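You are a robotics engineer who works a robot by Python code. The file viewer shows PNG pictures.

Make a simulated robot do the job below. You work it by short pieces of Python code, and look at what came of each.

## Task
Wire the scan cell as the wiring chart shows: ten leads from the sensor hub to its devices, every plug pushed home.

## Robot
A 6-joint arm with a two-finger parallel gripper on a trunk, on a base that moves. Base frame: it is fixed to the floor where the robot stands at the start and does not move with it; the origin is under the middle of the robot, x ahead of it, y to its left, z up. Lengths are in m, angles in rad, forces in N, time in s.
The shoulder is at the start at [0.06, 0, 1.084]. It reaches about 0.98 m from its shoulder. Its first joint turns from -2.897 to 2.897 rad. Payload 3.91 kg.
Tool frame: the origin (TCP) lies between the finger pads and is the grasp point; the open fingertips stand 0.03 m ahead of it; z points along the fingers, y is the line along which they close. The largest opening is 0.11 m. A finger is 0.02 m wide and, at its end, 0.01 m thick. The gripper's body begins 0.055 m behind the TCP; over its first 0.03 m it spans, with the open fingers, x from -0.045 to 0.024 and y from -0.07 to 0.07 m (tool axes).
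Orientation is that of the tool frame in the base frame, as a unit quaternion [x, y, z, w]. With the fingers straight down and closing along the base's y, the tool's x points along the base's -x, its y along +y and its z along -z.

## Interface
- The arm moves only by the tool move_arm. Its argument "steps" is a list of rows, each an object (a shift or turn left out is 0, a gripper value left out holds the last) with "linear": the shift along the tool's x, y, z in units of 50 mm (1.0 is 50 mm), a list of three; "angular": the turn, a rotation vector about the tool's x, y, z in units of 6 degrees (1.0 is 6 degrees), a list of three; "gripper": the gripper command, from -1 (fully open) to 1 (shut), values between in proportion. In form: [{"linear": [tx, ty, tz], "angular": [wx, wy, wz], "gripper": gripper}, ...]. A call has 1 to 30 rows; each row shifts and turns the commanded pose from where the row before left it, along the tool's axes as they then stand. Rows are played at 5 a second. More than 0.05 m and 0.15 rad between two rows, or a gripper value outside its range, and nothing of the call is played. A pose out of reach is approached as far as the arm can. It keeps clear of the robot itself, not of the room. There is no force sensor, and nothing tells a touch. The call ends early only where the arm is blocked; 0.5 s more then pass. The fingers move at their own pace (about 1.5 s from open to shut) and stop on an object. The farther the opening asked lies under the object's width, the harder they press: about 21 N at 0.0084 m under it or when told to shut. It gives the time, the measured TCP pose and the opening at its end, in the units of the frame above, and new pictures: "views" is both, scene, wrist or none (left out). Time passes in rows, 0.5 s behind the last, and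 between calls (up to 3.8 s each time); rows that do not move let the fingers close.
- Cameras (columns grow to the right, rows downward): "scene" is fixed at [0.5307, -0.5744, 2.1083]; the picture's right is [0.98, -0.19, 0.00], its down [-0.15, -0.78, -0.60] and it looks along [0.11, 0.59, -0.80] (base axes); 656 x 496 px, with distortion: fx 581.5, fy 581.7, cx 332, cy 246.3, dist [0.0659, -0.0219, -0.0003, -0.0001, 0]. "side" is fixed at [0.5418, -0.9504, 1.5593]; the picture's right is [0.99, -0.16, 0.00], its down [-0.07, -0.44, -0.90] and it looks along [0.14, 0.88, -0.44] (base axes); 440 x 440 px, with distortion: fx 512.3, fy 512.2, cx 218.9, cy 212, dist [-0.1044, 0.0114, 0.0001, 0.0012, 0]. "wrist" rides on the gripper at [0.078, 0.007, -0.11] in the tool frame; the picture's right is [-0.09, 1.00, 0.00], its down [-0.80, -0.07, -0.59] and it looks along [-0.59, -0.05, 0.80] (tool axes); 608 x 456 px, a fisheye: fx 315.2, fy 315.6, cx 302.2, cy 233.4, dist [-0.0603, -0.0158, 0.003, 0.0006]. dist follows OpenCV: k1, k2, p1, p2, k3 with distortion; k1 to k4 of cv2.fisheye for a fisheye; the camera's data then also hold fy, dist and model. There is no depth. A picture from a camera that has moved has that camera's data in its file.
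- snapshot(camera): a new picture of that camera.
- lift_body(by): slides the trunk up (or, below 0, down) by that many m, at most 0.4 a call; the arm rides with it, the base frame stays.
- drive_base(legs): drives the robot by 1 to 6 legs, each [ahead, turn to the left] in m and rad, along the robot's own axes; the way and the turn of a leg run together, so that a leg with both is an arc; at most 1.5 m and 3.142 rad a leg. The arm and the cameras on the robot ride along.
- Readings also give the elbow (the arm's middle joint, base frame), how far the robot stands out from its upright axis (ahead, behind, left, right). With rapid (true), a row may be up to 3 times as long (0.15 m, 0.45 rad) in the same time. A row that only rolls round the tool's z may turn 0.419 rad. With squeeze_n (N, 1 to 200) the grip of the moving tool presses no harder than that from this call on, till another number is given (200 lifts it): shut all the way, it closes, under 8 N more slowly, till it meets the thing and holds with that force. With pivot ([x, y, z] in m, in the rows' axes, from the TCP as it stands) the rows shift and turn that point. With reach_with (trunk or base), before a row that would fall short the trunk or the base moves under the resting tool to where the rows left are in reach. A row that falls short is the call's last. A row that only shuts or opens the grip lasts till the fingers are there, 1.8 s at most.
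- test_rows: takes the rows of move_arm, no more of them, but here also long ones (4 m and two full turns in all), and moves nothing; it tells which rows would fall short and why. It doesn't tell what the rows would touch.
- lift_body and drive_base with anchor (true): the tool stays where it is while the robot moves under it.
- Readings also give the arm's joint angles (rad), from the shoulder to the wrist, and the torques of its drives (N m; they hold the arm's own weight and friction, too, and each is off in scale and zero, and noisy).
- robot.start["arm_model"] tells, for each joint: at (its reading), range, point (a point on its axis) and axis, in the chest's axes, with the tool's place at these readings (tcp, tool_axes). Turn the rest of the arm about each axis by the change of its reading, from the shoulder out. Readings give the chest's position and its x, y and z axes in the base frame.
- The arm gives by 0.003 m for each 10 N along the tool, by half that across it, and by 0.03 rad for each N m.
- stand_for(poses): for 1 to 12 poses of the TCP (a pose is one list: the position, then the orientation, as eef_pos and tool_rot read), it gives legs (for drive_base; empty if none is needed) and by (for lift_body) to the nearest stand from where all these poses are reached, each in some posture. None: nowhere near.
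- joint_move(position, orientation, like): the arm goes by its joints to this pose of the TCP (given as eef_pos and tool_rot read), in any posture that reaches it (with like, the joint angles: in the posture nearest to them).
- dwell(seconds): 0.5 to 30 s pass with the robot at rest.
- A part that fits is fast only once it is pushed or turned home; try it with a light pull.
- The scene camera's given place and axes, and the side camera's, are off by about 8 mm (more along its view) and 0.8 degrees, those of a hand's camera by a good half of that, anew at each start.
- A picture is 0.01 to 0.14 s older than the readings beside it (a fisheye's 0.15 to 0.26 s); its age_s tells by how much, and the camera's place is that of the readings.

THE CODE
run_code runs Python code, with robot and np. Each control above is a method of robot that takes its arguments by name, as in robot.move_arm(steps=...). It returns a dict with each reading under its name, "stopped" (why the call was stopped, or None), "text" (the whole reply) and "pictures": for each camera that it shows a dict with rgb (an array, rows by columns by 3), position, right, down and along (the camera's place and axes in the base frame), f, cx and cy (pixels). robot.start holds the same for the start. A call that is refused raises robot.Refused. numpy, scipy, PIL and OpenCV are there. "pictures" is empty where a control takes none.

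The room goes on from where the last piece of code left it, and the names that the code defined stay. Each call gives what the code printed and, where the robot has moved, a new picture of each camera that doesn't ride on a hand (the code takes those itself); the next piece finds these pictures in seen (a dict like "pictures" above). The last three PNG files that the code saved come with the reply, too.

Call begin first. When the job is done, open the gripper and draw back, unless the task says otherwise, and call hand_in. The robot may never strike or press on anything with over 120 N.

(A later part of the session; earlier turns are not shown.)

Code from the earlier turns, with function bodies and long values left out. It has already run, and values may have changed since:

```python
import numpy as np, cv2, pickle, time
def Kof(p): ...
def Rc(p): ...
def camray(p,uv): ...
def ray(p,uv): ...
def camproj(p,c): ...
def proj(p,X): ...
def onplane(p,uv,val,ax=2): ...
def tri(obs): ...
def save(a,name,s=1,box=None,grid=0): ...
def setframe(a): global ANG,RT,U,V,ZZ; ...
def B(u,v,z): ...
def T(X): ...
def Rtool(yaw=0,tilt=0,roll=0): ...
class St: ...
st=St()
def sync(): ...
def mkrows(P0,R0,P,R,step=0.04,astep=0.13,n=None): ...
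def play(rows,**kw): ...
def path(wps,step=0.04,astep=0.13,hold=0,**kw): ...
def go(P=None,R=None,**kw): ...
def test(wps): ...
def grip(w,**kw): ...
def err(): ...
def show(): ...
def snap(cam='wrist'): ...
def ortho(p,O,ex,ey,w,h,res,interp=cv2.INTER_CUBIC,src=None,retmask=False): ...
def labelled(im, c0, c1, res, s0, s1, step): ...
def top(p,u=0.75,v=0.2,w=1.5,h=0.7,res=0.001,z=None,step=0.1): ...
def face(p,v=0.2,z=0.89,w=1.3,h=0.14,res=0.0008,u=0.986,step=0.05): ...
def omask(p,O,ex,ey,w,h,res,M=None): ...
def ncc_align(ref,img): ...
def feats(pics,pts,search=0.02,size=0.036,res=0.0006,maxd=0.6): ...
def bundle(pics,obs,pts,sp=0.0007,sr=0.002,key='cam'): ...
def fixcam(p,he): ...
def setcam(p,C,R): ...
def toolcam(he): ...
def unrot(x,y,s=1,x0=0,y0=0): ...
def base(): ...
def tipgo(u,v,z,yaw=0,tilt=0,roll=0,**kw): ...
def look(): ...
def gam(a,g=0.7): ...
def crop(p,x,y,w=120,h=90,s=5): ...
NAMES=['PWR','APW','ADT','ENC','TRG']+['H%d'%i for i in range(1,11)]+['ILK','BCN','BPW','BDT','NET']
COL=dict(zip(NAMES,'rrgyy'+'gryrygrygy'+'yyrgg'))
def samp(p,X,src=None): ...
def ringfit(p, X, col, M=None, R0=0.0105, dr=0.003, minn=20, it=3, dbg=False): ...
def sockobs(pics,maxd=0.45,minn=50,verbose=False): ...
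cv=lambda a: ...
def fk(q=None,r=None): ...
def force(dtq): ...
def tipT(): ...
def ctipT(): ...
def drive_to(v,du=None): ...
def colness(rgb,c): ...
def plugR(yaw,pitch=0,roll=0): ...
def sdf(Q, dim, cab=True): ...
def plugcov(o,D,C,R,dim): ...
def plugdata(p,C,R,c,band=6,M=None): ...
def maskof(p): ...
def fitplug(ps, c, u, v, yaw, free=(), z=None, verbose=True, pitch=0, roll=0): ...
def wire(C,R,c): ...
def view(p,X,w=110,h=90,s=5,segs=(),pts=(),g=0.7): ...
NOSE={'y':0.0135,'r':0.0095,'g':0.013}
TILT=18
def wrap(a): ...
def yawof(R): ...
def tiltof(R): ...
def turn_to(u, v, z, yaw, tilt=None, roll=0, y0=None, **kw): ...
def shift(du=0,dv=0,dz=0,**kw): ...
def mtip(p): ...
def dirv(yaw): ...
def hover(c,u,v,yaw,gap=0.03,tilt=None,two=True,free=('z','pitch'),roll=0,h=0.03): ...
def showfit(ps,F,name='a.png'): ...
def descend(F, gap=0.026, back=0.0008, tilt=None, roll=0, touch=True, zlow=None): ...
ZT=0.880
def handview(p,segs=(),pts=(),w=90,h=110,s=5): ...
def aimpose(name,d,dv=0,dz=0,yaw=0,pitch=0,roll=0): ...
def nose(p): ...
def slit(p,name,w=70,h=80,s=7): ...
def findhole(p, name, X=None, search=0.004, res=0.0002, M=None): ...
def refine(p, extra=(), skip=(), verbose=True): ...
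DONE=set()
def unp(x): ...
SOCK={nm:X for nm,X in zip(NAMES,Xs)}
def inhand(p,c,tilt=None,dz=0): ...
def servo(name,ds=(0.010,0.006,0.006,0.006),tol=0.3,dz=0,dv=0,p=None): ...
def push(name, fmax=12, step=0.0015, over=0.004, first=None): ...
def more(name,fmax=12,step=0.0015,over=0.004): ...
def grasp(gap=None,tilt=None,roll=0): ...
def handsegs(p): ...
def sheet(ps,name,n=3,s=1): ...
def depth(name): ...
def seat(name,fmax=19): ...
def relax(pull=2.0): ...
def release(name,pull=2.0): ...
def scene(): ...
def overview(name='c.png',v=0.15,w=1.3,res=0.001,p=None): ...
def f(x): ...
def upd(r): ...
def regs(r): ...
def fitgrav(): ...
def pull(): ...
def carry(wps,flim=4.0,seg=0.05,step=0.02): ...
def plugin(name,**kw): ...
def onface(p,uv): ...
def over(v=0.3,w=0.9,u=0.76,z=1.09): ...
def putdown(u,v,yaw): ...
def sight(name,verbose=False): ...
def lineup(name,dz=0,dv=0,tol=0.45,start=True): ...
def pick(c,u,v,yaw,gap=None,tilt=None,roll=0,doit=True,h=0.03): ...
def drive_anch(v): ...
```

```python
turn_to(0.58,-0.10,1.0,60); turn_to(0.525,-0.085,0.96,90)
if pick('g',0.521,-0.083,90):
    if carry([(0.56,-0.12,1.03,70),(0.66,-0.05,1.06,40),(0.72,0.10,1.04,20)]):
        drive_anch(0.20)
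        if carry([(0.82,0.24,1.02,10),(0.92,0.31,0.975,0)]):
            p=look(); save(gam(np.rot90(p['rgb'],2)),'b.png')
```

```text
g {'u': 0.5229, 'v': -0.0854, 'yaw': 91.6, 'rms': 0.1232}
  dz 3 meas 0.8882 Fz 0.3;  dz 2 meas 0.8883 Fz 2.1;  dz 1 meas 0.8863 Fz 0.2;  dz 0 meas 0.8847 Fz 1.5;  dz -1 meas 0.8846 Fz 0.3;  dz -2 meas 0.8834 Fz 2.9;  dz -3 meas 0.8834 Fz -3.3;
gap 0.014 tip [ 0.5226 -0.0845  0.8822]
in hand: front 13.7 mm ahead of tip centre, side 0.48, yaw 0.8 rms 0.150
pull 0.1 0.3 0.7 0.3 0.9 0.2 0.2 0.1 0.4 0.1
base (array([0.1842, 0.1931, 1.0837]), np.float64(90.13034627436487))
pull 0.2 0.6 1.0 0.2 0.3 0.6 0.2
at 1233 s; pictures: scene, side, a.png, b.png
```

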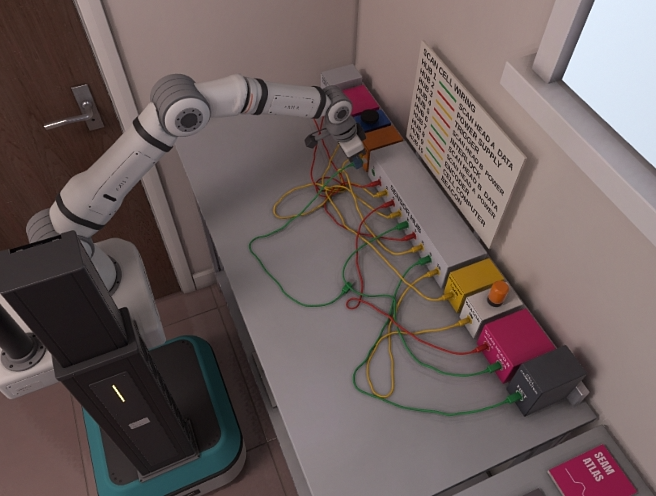

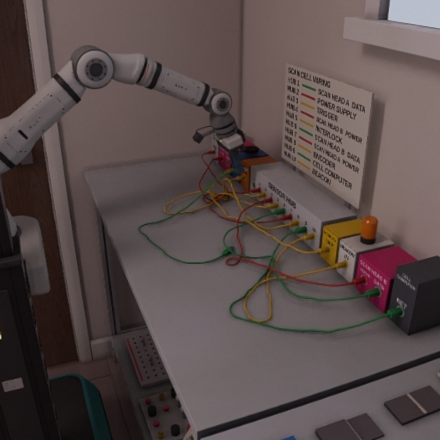

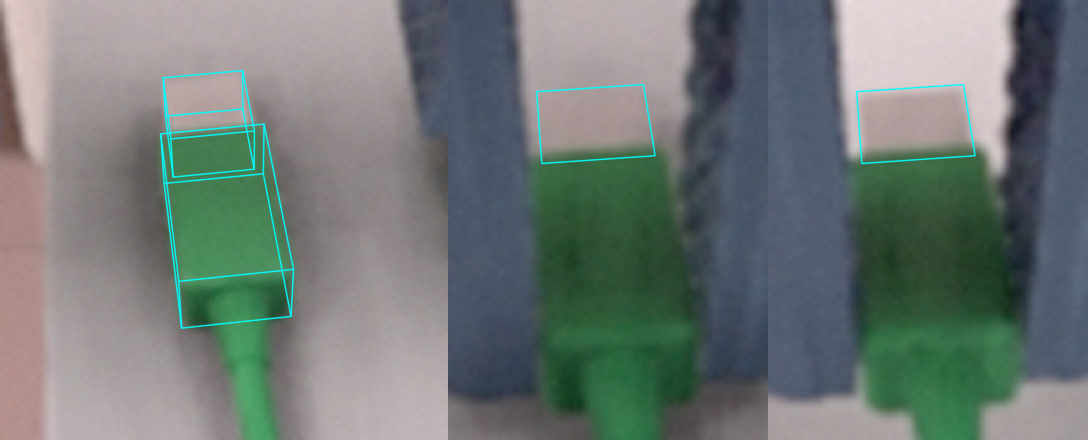

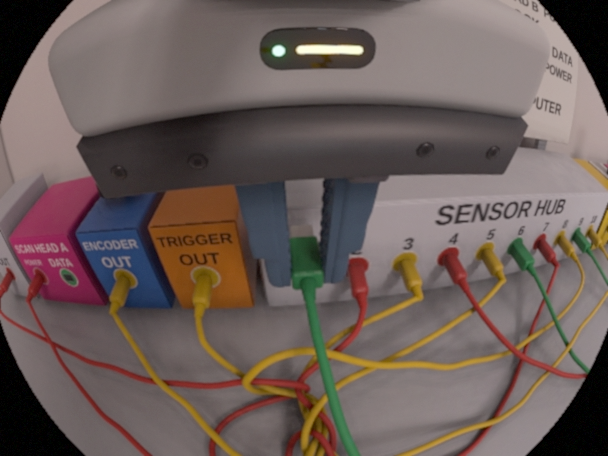

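```python
go(*aimpose('H1',0.016,dz=0.025),step=0.01)
p=lineup('H1',start=False)
if p['q']>0.8 and seat('H1') and release('H1'):
    st.free=True
    turn_to(0.86,0.28,1.02,0,10); grip(0.11); tipgo(0.77,0.03,0.99,0,0,hold=2); p=look()
    save(gam(top(p,u=0.74,v=0.03,w=0.24,h=0.2,res=0.0003,z=ZT+0.008,step=0.02)),'a.png')
```

```text
q 0.95 e [-14.7   0.9   1.3]  q 0.95 e [-13.1   0.   -0.2]  q 0.96 e [-10.1  -0.1  -0.6]  q 0.96 e [-9.6  0.5 -0.8]  q 0.96 e [-9.9 -0.3  0.4] ang [-0.   0.1  0.1]
  -1>-3.0 F-1 | 0>-1.2 F-1 | 1>0.5 F0 | 3>1.8 F2 | 5>2.7 F3 | 6>3.9 F3 | 8>6.7 F5 | 9>7.1 F6 | 11>8.1 F7 | 12>8.6 F9 | 14>10.2 F8 | 15>11.0 F8 | 17>13.5 F11 | 18>13.6 F13 | 20>13.8 F17 | 21>14.0 F21
  depth [12.1   0.17 -0.42] F [20.7  0.4  0.6]
  easing F 15 10 5 4 2 -1 -2 -4
  depth under pull [12.22  0.51  0.04]
at 1260 s; pictures: scene, side, b.png, a.png
```

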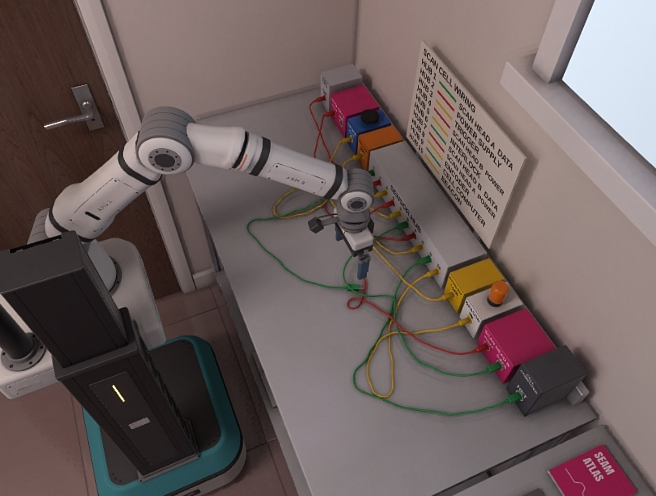

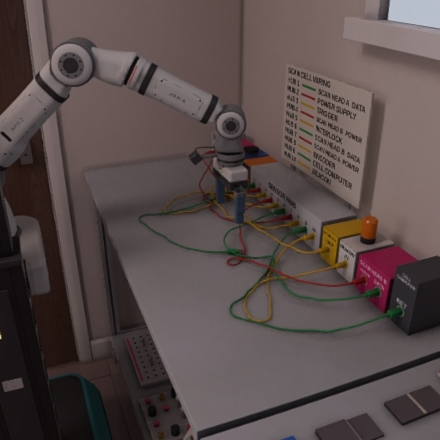

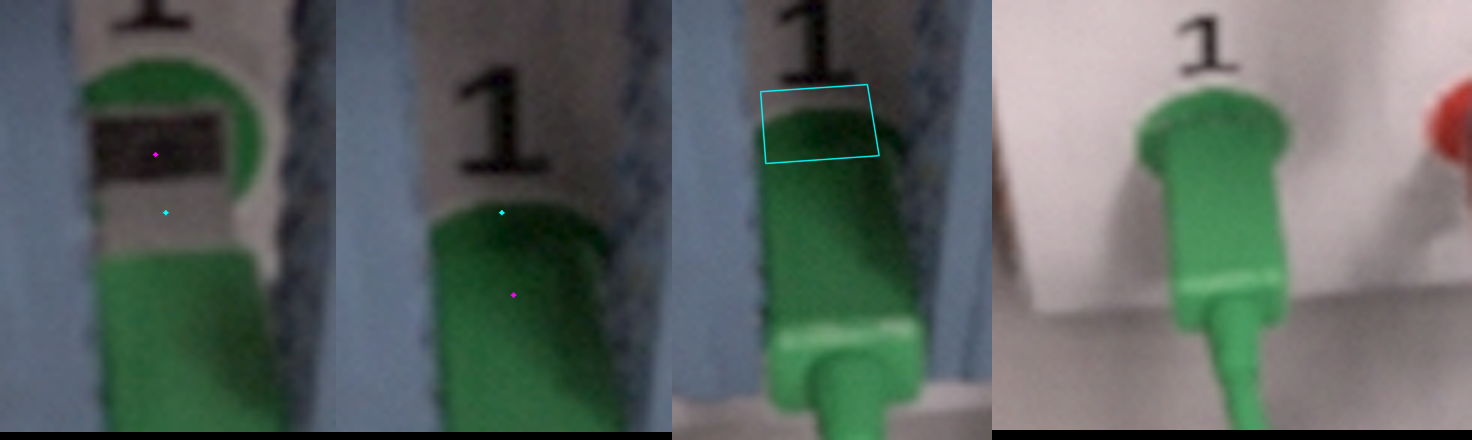

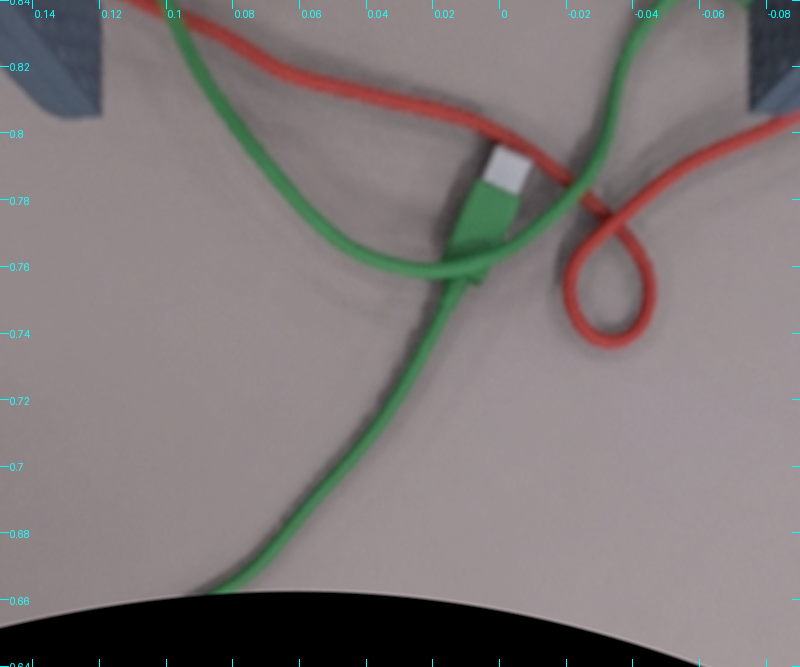

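```python
grip(0.02)
turn_to(0.713,0.036,0.91,-33,0,hold=1)
turn_to(0.713,0.036,0.887,-33,0,step=0.01,hold=1); tq0=st.tq.copy()
for k in range(10):
    if tipT()[2]<0.8812 or force(st.tq-tq0)[2]<-2.5: break
    shift(dz=-0.001)
print(tipT()); p=look()
grip(0.007); grip(0.0); print(st.gap); p2=look()
shift(dz=0.002); shift(-0.04,0.022,0.002,step=0.006); shift(-0.06,0.025,0,step=0.008,hold=2); shift(dz=-0.003)
grip(0.018); shift(dz=0.05,step=0.015)
grip(0.11); tipgo(0.70,0.06,0.98,0,0,hold=4); p3=look()
sheet([handview(p),handview(p2),gam(top(p3,u=0.68,v=0.06,w=0.24,h=0.22,res=0.0004,z=ZT+0.008,step=0.02))],'a.png',3)
```

```text
[0.7117 0.0359 0.8802]
0.0036
at 1279 s; pictures: scene, side, a.png
```

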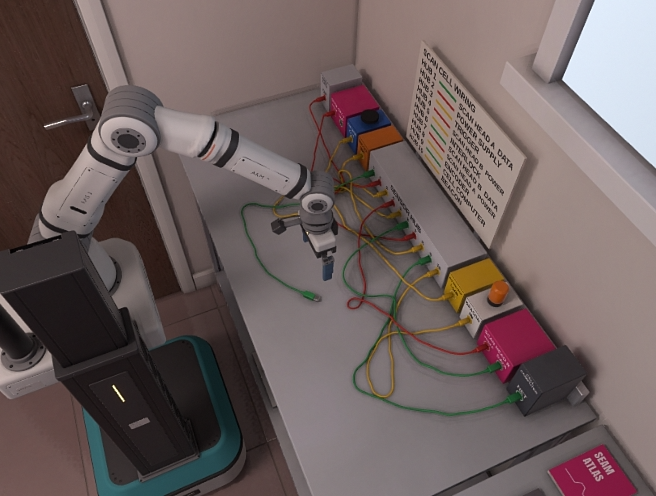

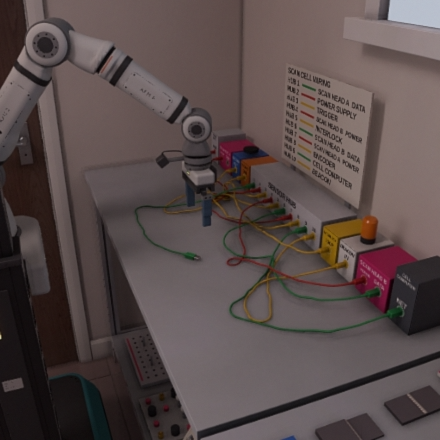

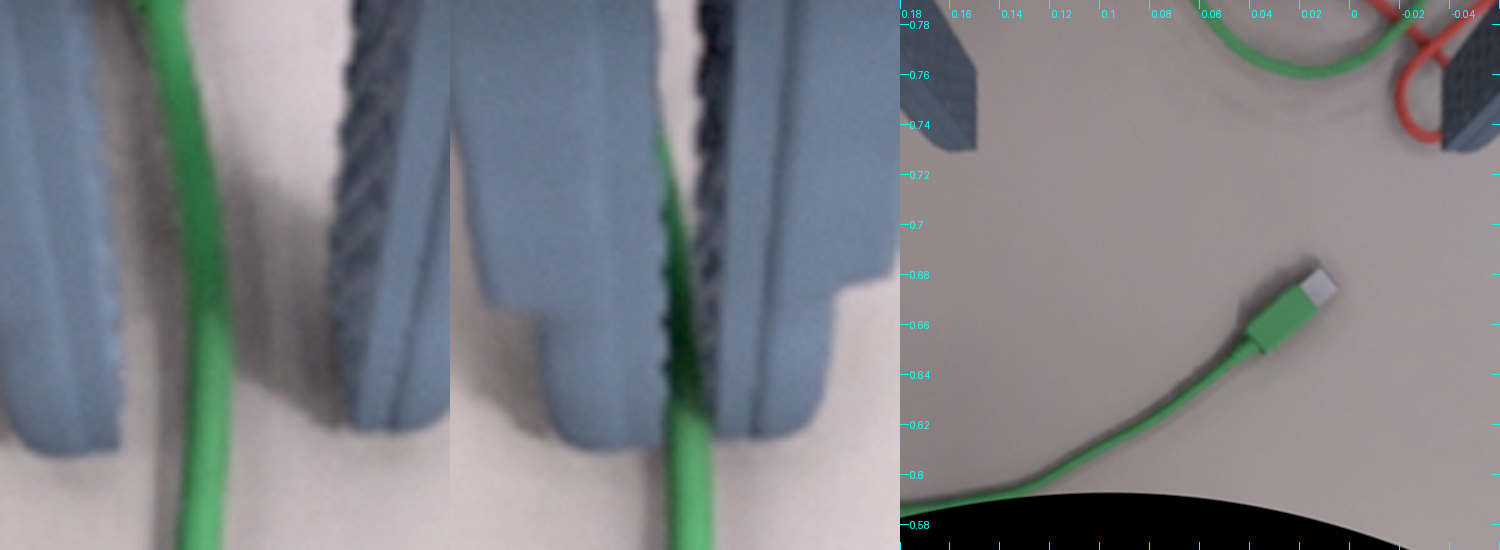

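```python
turn_to(0.66,0.03,0.95,-50)
if pick('g',0.662,0.028,-50):
    if carry([(0.66,0.12,1.04,-30),(0.68,0.32,1.08,0)]):
        drive_anch(0.34)
        if carry([(0.76,0.50,1.02,0),(0.92,0.53,0.965,0)]):
            go(*aimpose('ADT',0.016,dz=0.02),step=0.01)
            p=lineup('ADT',start=False); sheet(st.im2+[gam(np.rot90(p['rgb'],2))],'b.png',2)
```

```text
g {'u': 0.6622, 'v': 0.0281, 'yaw': -49.4, 'rms': 0.1825}
not gripping
at 1283 s; pictures: scene, side, a.png
```

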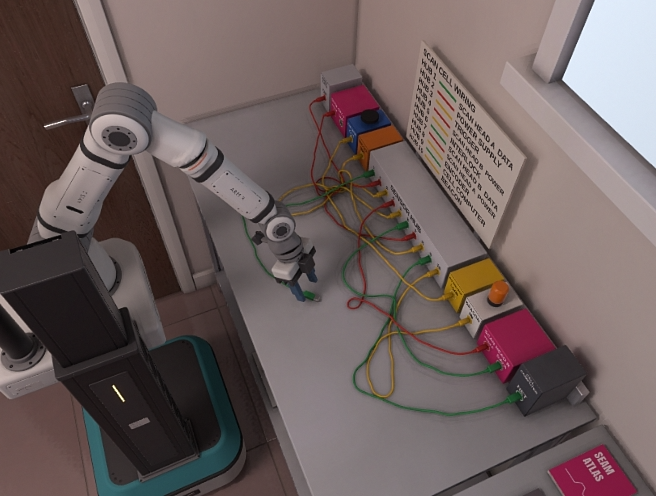

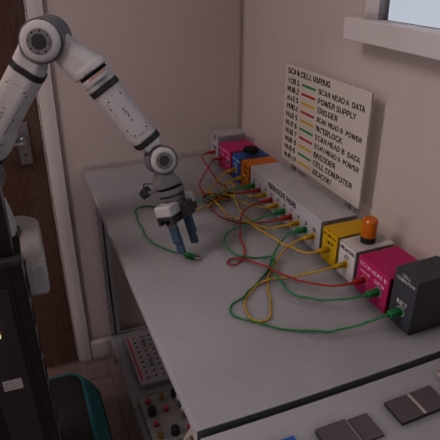

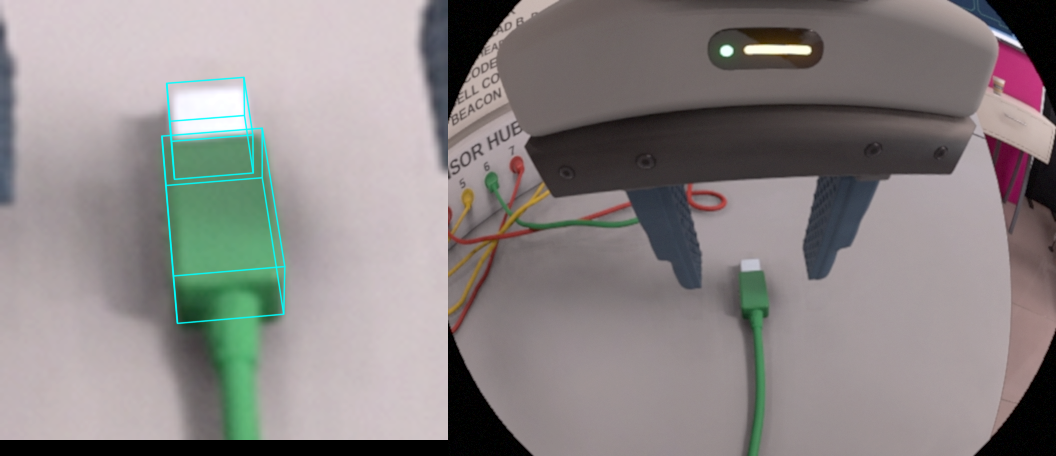

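```python
if grasp():
    if carry([(0.66,0.12,1.04,-30),(0.68,0.32,1.08,0)]):
        drive_anch(0.34)
        if carry([(0.76,0.50,1.02,0),(0.92,0.53,0.965,0)]):
            go(*aimpose('ADT',0.016,dz=0.02),step=0.01)
            p=lineup('ADT',start=False); sheet(st.im2+[handsegs(p),gam(np.rot90(p['rgb'],2))],'b.png',3)
```

```text
dz 3 meas 0.8878 Fz -0.0;  dz 2 meas 0.8866 Fz -0.1;  dz 1 meas 0.8851 Fz 0.0;  dz 0 meas 0.8851 Fz 1.3;  dz -1 meas 0.8826 Fz 0.5;  dz -2 meas 0.8827 Fz -2.2;  dz -3 meas 0.8827 Fz -3.5;
gap 0.0141 tip [0.663  0.0255 0.8821]
in hand: front 13.3 mm ahead of tip centre, side 0.72, yaw 2.6 rms 0.241
pull 0.2 0.6 0.7 0.1 0.2 0.4 0.5 0.5 0.2
base (array([0.1834, 0.3388, 1.0833]), np.float64(90.13034627436487))
pull 0.1 0.3 0.1 0.2 0.1 0.1 0.4 0.2 0.2
  q 0.92 e [-16.7  -0.4  -1.1]  q 0.93 e [-12.8  -0.9   0.6]  q 0.91 e [-8.8 -0.4  0. ] ang [ 0.1 -0.2 -0.1]
at 1318 s; pictures: scene, side, a.png, b.png
```

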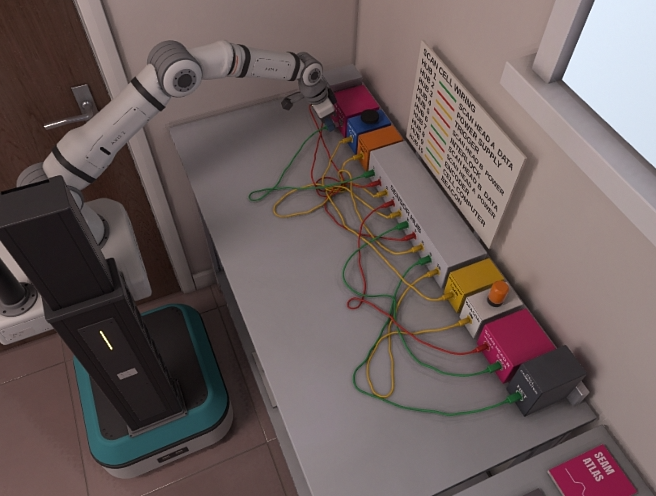

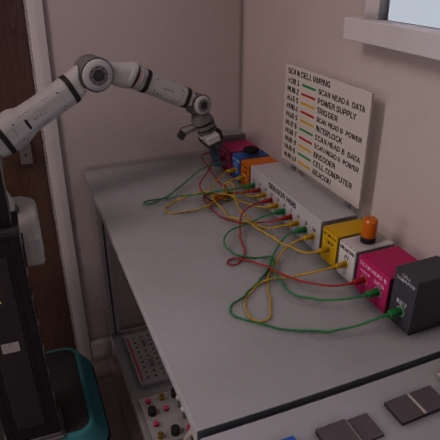

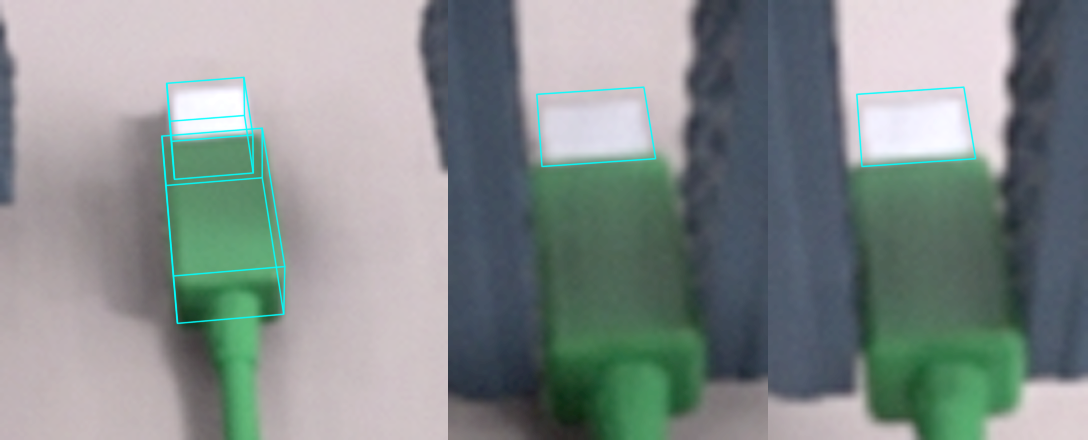

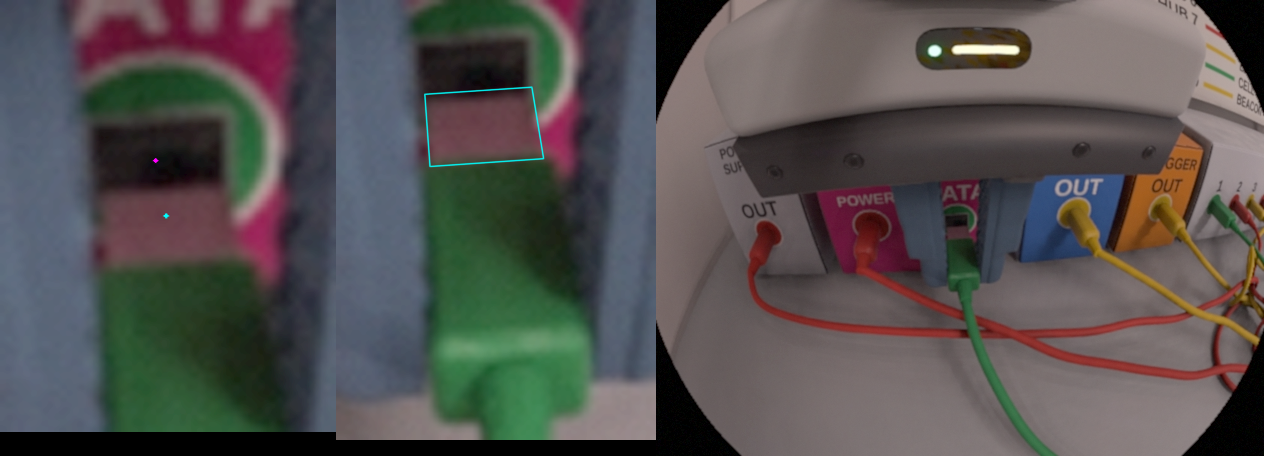

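```python
shift(0,0.0005,0,hold=2); st.sp=sight('ADT'); print()
if seat('ADT') and release('ADT'):
    st.free=True; print(sorted(DONE),len(DONE))
```

```text
q 0.90 e [-8.4  0.4 -1.1]
  -1>-0.9 F-0 | 0>0.8 F0 | 2>2.6 F2 | 3>3.6 F3 | 5>2.7 F3 | 6>2.8 F5 | 8>3.8 F4 | 9>7.1 F4 | 11>7.7 F7 | 12>7.3 F8 | 14>9.4 F11 | 15>12.6 F9 | 17>11.7 F10 | 18>12.0 F12 | 20>12.1 F15 | 21>15.4 F20
  depth [13.67  0.51 -0.61] F [20.   4.3  0. ]
  easing F 17 12 6 3 2 1 -3
  depth under pull [12.87  0.08  0.57]
['ADT', 'APW', 'BCN', 'BDT', 'BPW', 'ENC', 'H1', 'H10', 'H2', 'H3', 'H4', 'H5', 'H6', 'H7', 'H8', 'H9', 'ILK', 'NET', 'PWR', 'TRG'] 20
at 1334 s; pictures: scene, side, b.png
```

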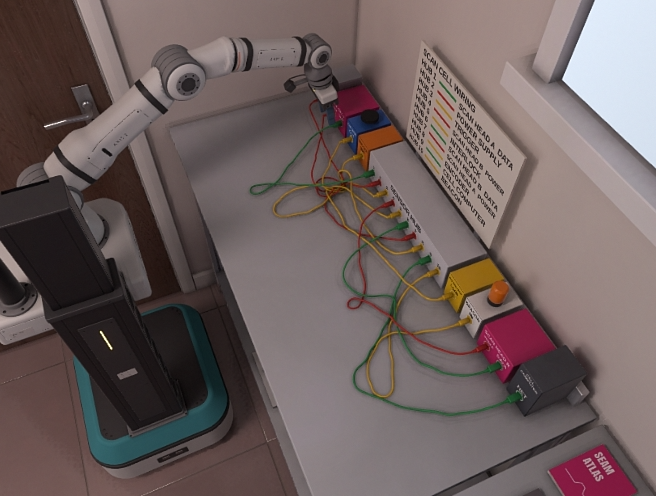

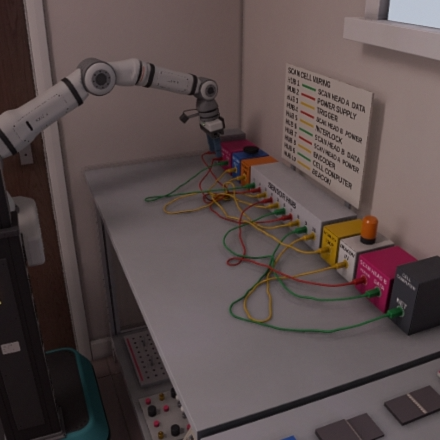

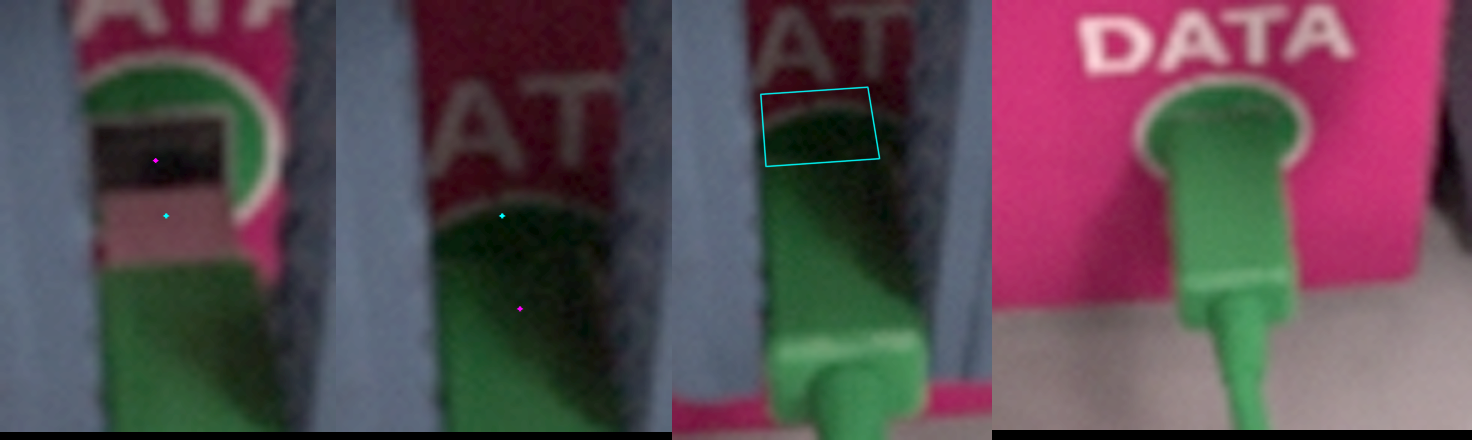

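```python
fin={}
for n in NAMES:
    v=T(SOCK[n])[1]
    if abs(v-(base()[0][1]+0.06))>0.245 and n!='PWR':
        turn_to(0.85,ctipT()[1],1.03,0); drive_to(max(v-0.06-0.2,-0.26)); turn_to(0.88,v,1.0,0,12)
    if n=='PWR': turn_to(0.85,0.55,1.02,0); drive_to(0.39); turn_to(0.88,v,1.0,0,12)
    tipgo(0.93,v,0.96,0,10,hold=2); fin[n]=look()
    if n=='H5':
        turn_to(0.85,0.13,1.06,0,10); tipgo(0.88,0.13,1.19,0,40,hold=2); pc=look(); turn_to(0.85,0.12,1.04,0,12)
def tile(n):
    im=view(fin[n],SOCK[n]-U*0.012,w=72,h=80,s=5); cv2.putText(im,n,(5,390),0,0.8,(0,255,255),2); return im
sheet([tile(n) for n in NAMES],'a.png',5)
save(gam(np.rot90(pc['rgb'],2)),'b.png',2,(100,150,520,400))
turn_to(0.85,-0.35,1.03,0)
```

```text
base (array([0.1821, 0.3919, 1.0824]), np.float64(90.1136022166588))
base (array([ 0.1835, -0.0654,  1.0842]), np.float64(89.54928216998333))
base (array([ 0.1826, -0.261 ,  1.0823]), np.float64(90.01911951474484))
at 1376 s; pictures: scene, side, a.png, b.png
```

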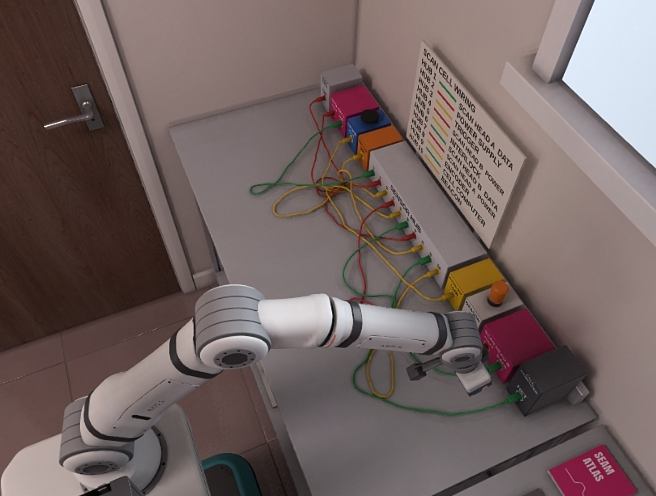

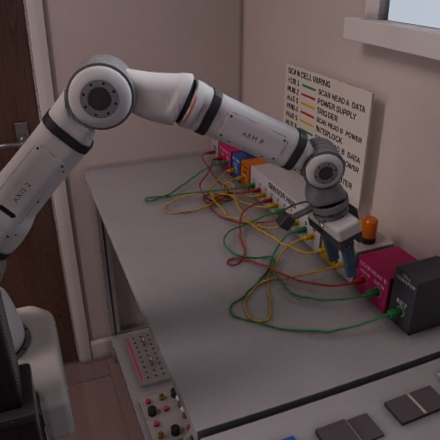

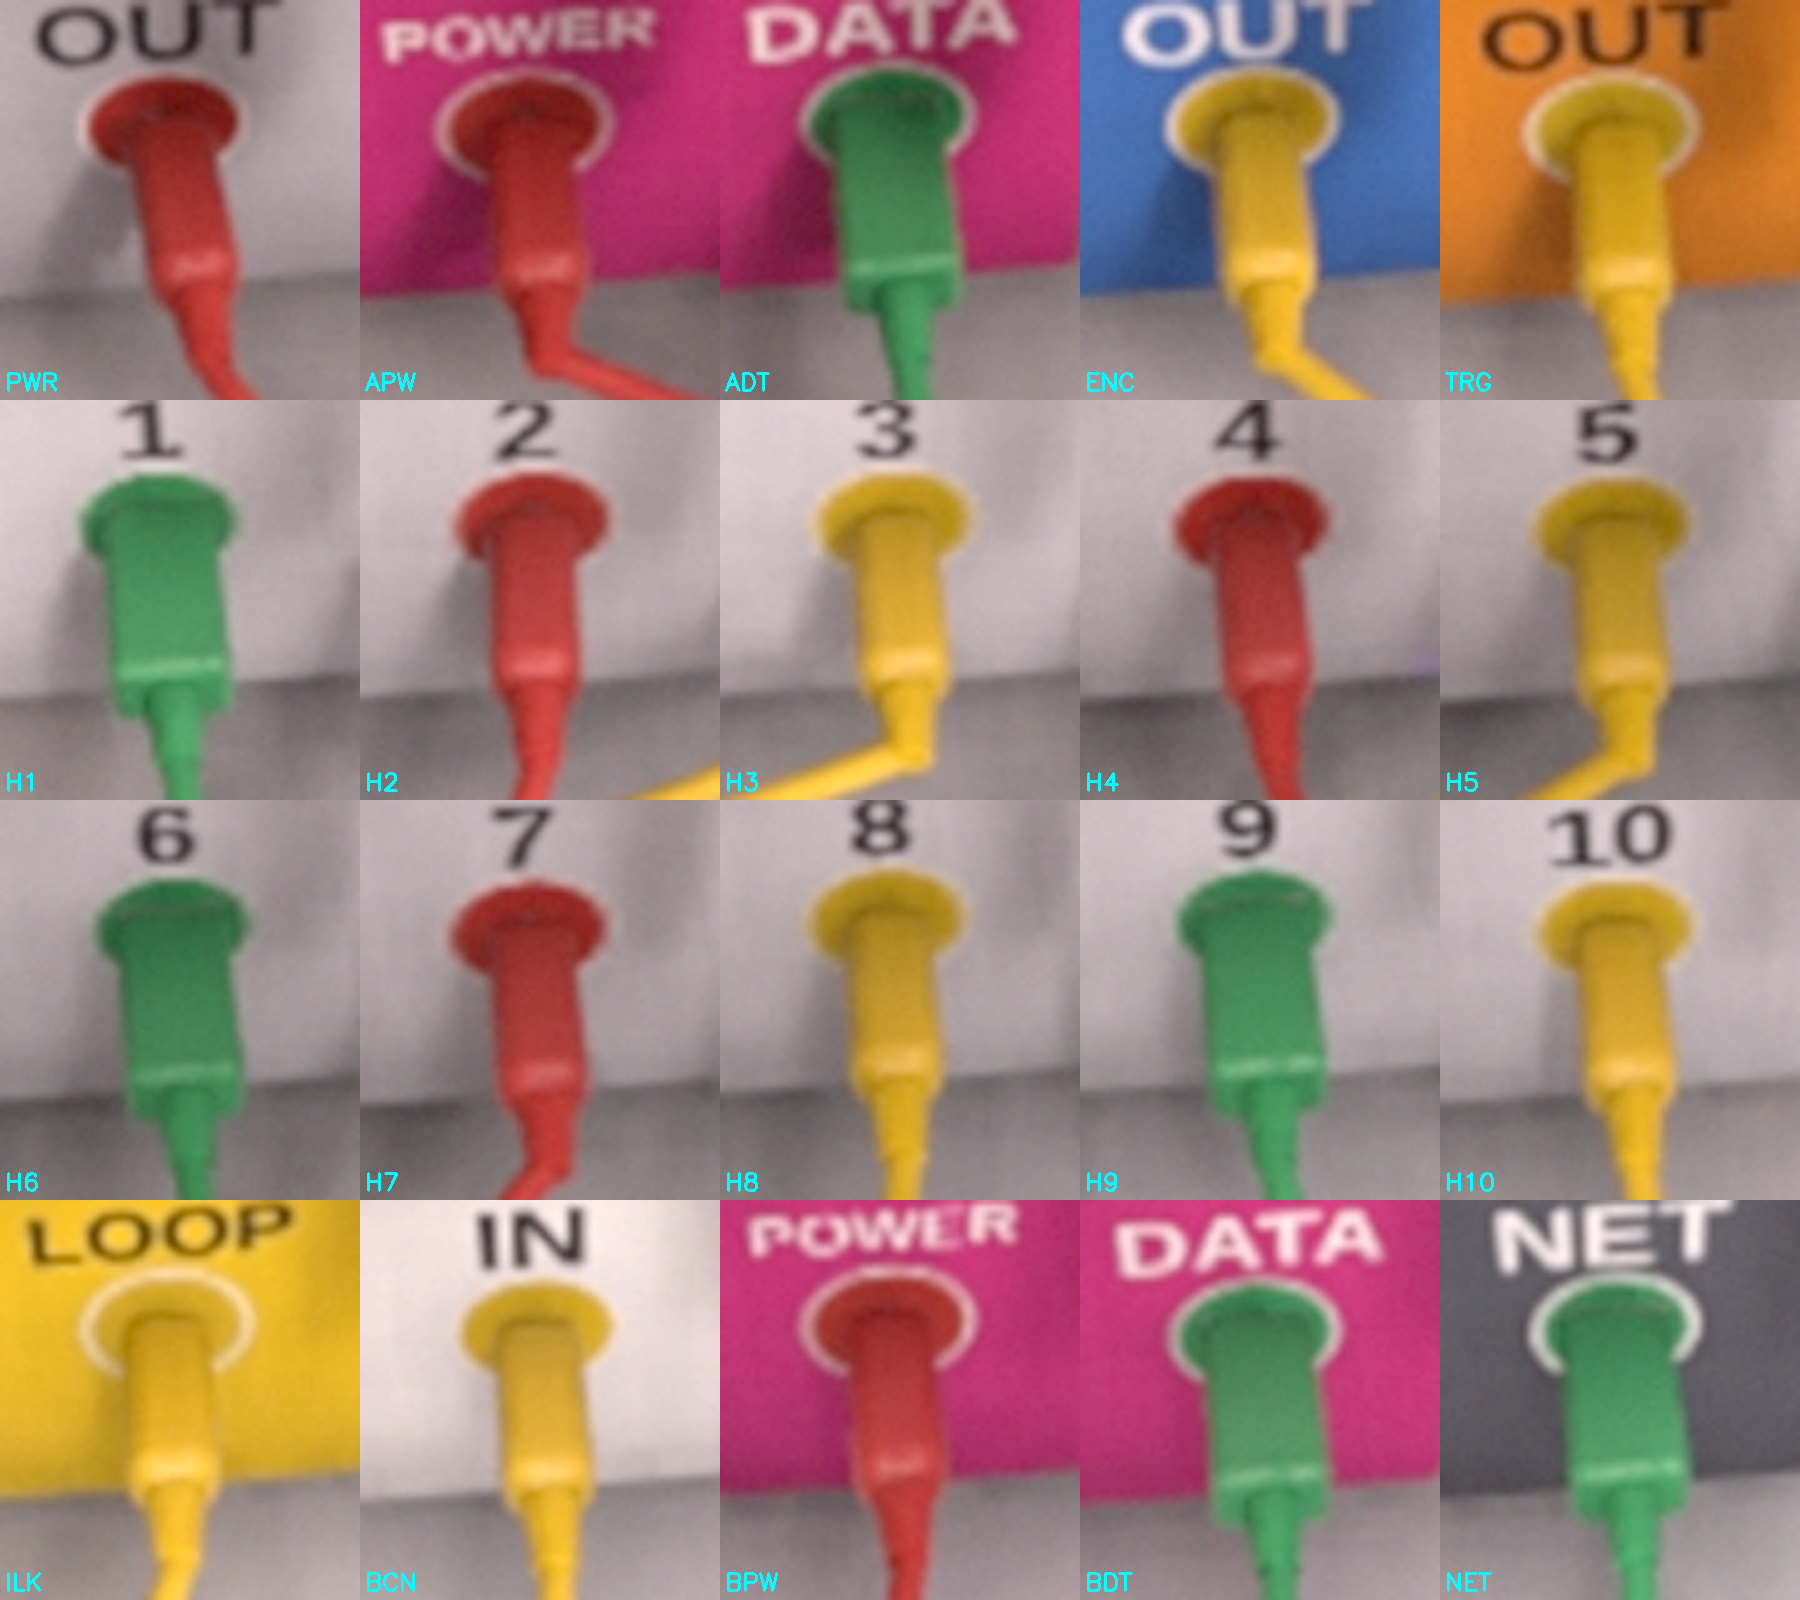

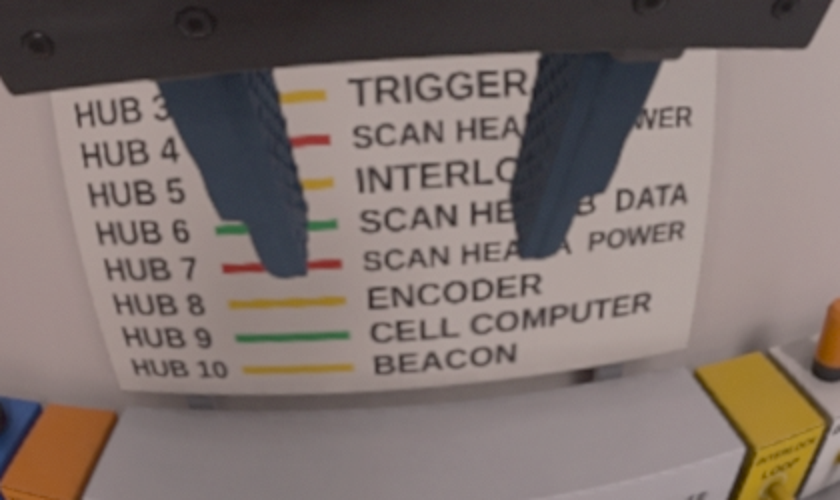

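```python
turn_to(0.80,-0.2,1.06,0); drive_to(0.38)
R=Rtool(0,TILT);P=B(0.7,0,ZT+0.0003+0.010*np.sin(np.radians(TILT)))-R[:,2]*0.03
st.h=dict(c='r',C=R.T@(B(0.714,0,ZT+0.00565)-P),R=R.T@plugR(0),tilt=TILT); st.h['N']=st.h['C']+st.h['R'][:,0]*NOSE['r']
turn_to(0.88,0.64,1.0,0); grip(0.032)
go(*aimpose('PWR',-0.0085,dz=0.03),step=0.015,hold=2)
def ringlook(n):
    p=look(); f=ringfit(p,SOCK[n],COL[n],M=maskof(p),dr=0.003,it=3)
    if f and f[2]>25: refine(p,[(n,proj(p,f[0]))],verbose=False)
    e=T(nose(p)-SOCK[n])*1000; print('ring',None if f is None else (T(f[0]-SOCK[n])*1000).round(1),None if f is None else f[2],'e',e.round(1)); return p,e
p,e=ringlook('PWR')
shift(0.0088-e[0]/1000,-e[1]/1000-0.0005,0.012-e[2]/1000,step=0.008,hold=2); p,e=ringlook('PWR')
shift(0.0088-e[0]/1000,-e[1]/1000-0.0005,-e[2]/1000,step=0.004,hold=2); p2,e=ringlook('PWR')
sheet([handsegs(p),handsegs(p2),gam(np.rot90(p2['rgb'],2))],'a.png',3)
```

```text
base (array([0.1785, 0.372 , 1.0842]), np.float64(90.79600717092117))
ring [0.  0.8 0.9] 54 e [ 8.9 -0.2 30.4]
ring [ 0.   0.7 -0.9] 57 e [ 9.5 -1.1 12.6]
ring [0.  1.4 1.6] 54 e [ 8.4 -0.3 -1.1]
at 1389 s; pictures: scene, side, a.png
```

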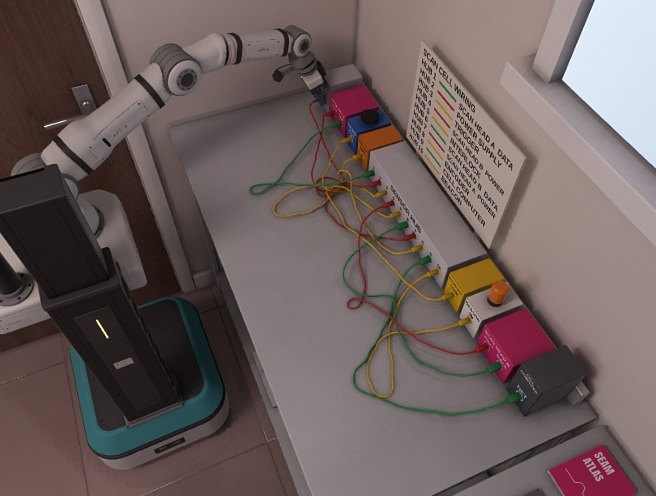

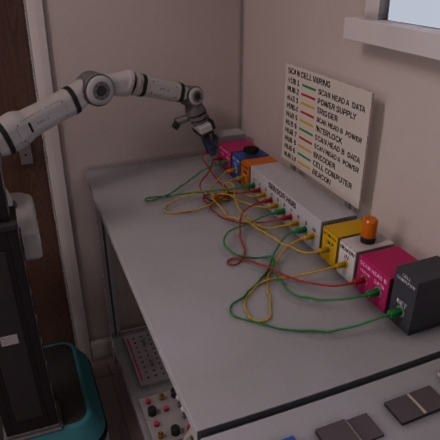

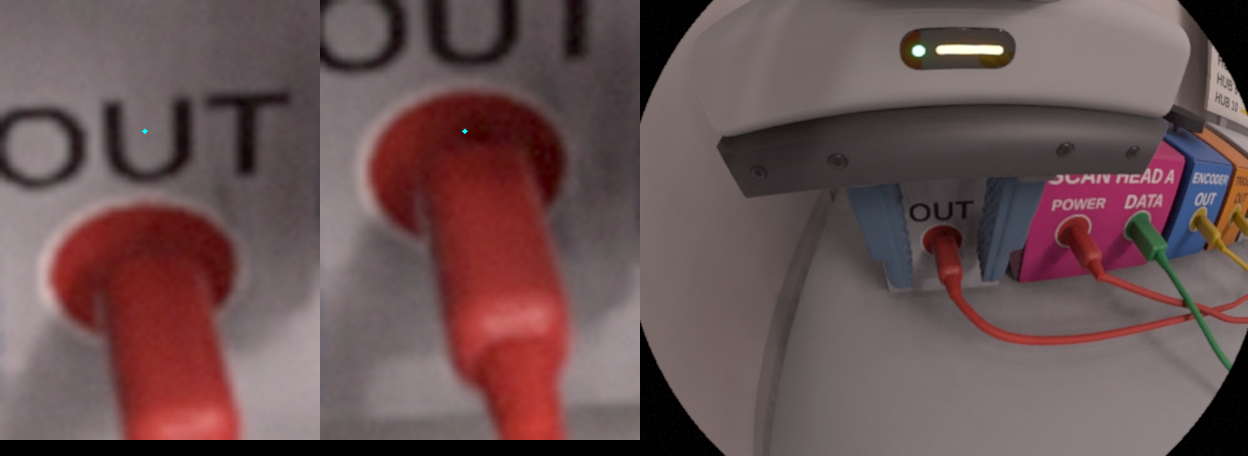

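```python
shift(0,-0.0005,0.0008,hold=2); st.tq0=st.tq.copy()
grip(0.016); grip(0.0); upd(robot.dwell(seconds=0.5)); print('gap',st.gap,force(st.tq-st.tq0).round(1)); a0=look()
def ramp(sign,lim,step):
    out=[]
    for k in range(20):
        shift(sign*step); F=force(st.tq-st.tq0); out.append('%.1f/%.0f'%((T(st.P)[0]-T(a0['P'])[0])*1000,F[0]))
        if sign*F[0]>lim: break
    print(' '.join(out)); return look()
a1=ramp(1,16,0.001); a2=ramp(-1,4.5,0.0008); a3=ramp(1,15,0.001)
relax(-1.0); grip(0.024); shift(-0.003,0,0.03,step=0.01); grip(0.05); tipgo(0.93,T(SOCK['PWR'])[1],0.96,0,10,hold=2); fin['PWR']=look()
sheet([handsegs(a) for a in (a0,a1,a2,a3)]+[tile('PWR')],'a.png',5)
```

```text
gap 0.0108 [ 1.2 -2.5 -0.4]
0.1/2 0.2/4 0.2/7 -1.2/11 -1.2/11 -1.2/14 -1.0/20
-1.1/18 -1.1/16 -1.2/12 -1.2/13 -1.3/10 -1.3/8 -1.4/5 -1.4/4 -1.5/0 -1.5/-2 -1.6/-4 0.0/-5
0.0/-4 0.1/-2 0.2/1 0.3/5 0.4/8 0.4/10 0.4/10 -0.1/12 0.0/15 0.0/18
  easing F 14 10 5 1
at 1408 s; pictures: scene, side, a.png
```

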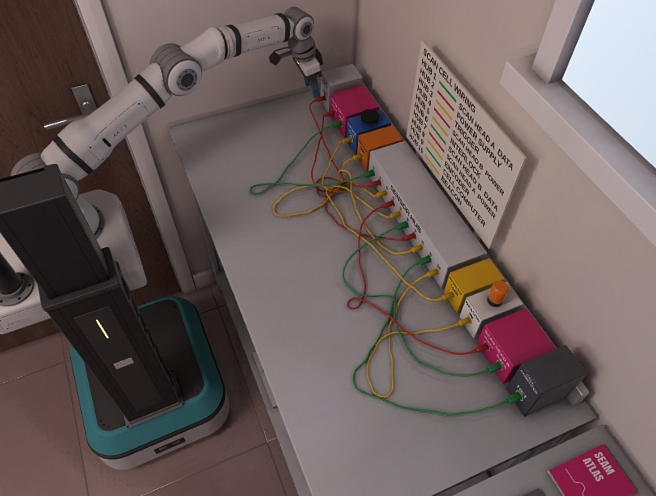

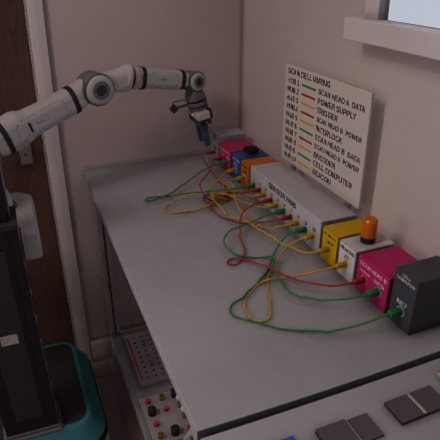

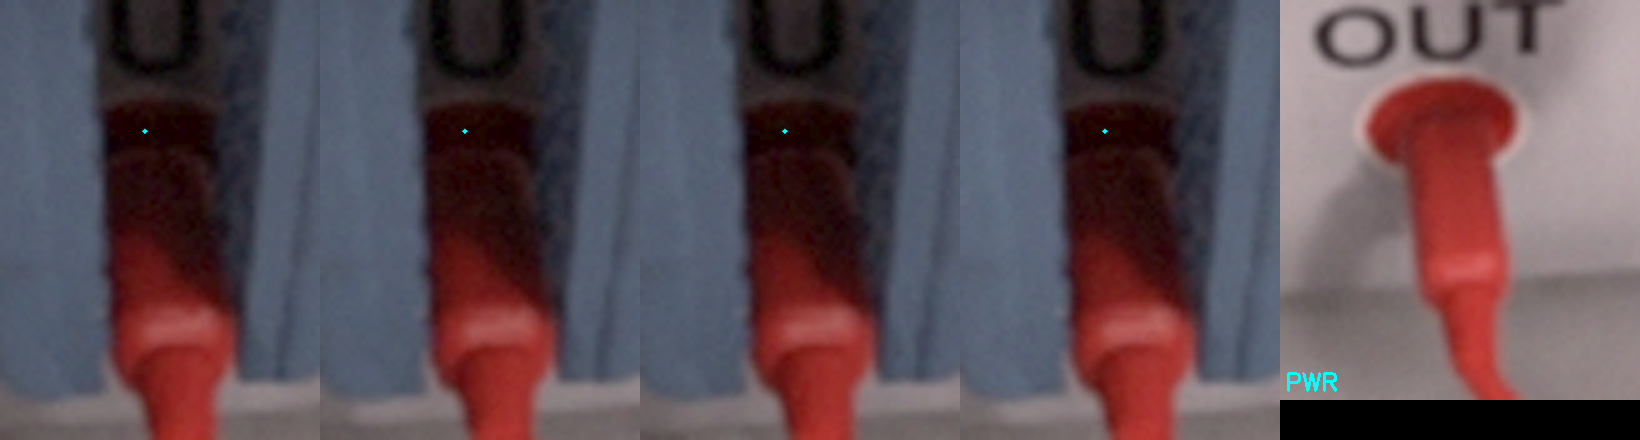

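```python
turn_to(0.86,0.60,1.04,0,10); grip(0.11)
tipgo(0.74,0.33,1.10,0,0,hold=2); p=look(); overview('a.png',p=p,v=0.33,w=0.85,res=0.0007)
tipgo(0.55,0.42,1.22,0,0,hold=2); upd(robot.dwell(seconds=5)); overview('c.png',v=0.15,w=1.25,res=0.0009); show()
```

```text
t 1419.3 TCP(T) [0.5521 0.4227 1.2504] err mm [2.1 2.7 0.4] deg [ 0.01  0.11 -0.43] gap 0.1091 q [ 1.611 -0.082  0.     1.836  0.     1.391 -0.021] tq [ 0.11 -7.6  -0.19 -8.16  0.08  0.07 -0.01]
at 1419 s; pictures: scene, side, a.png, c.png
```

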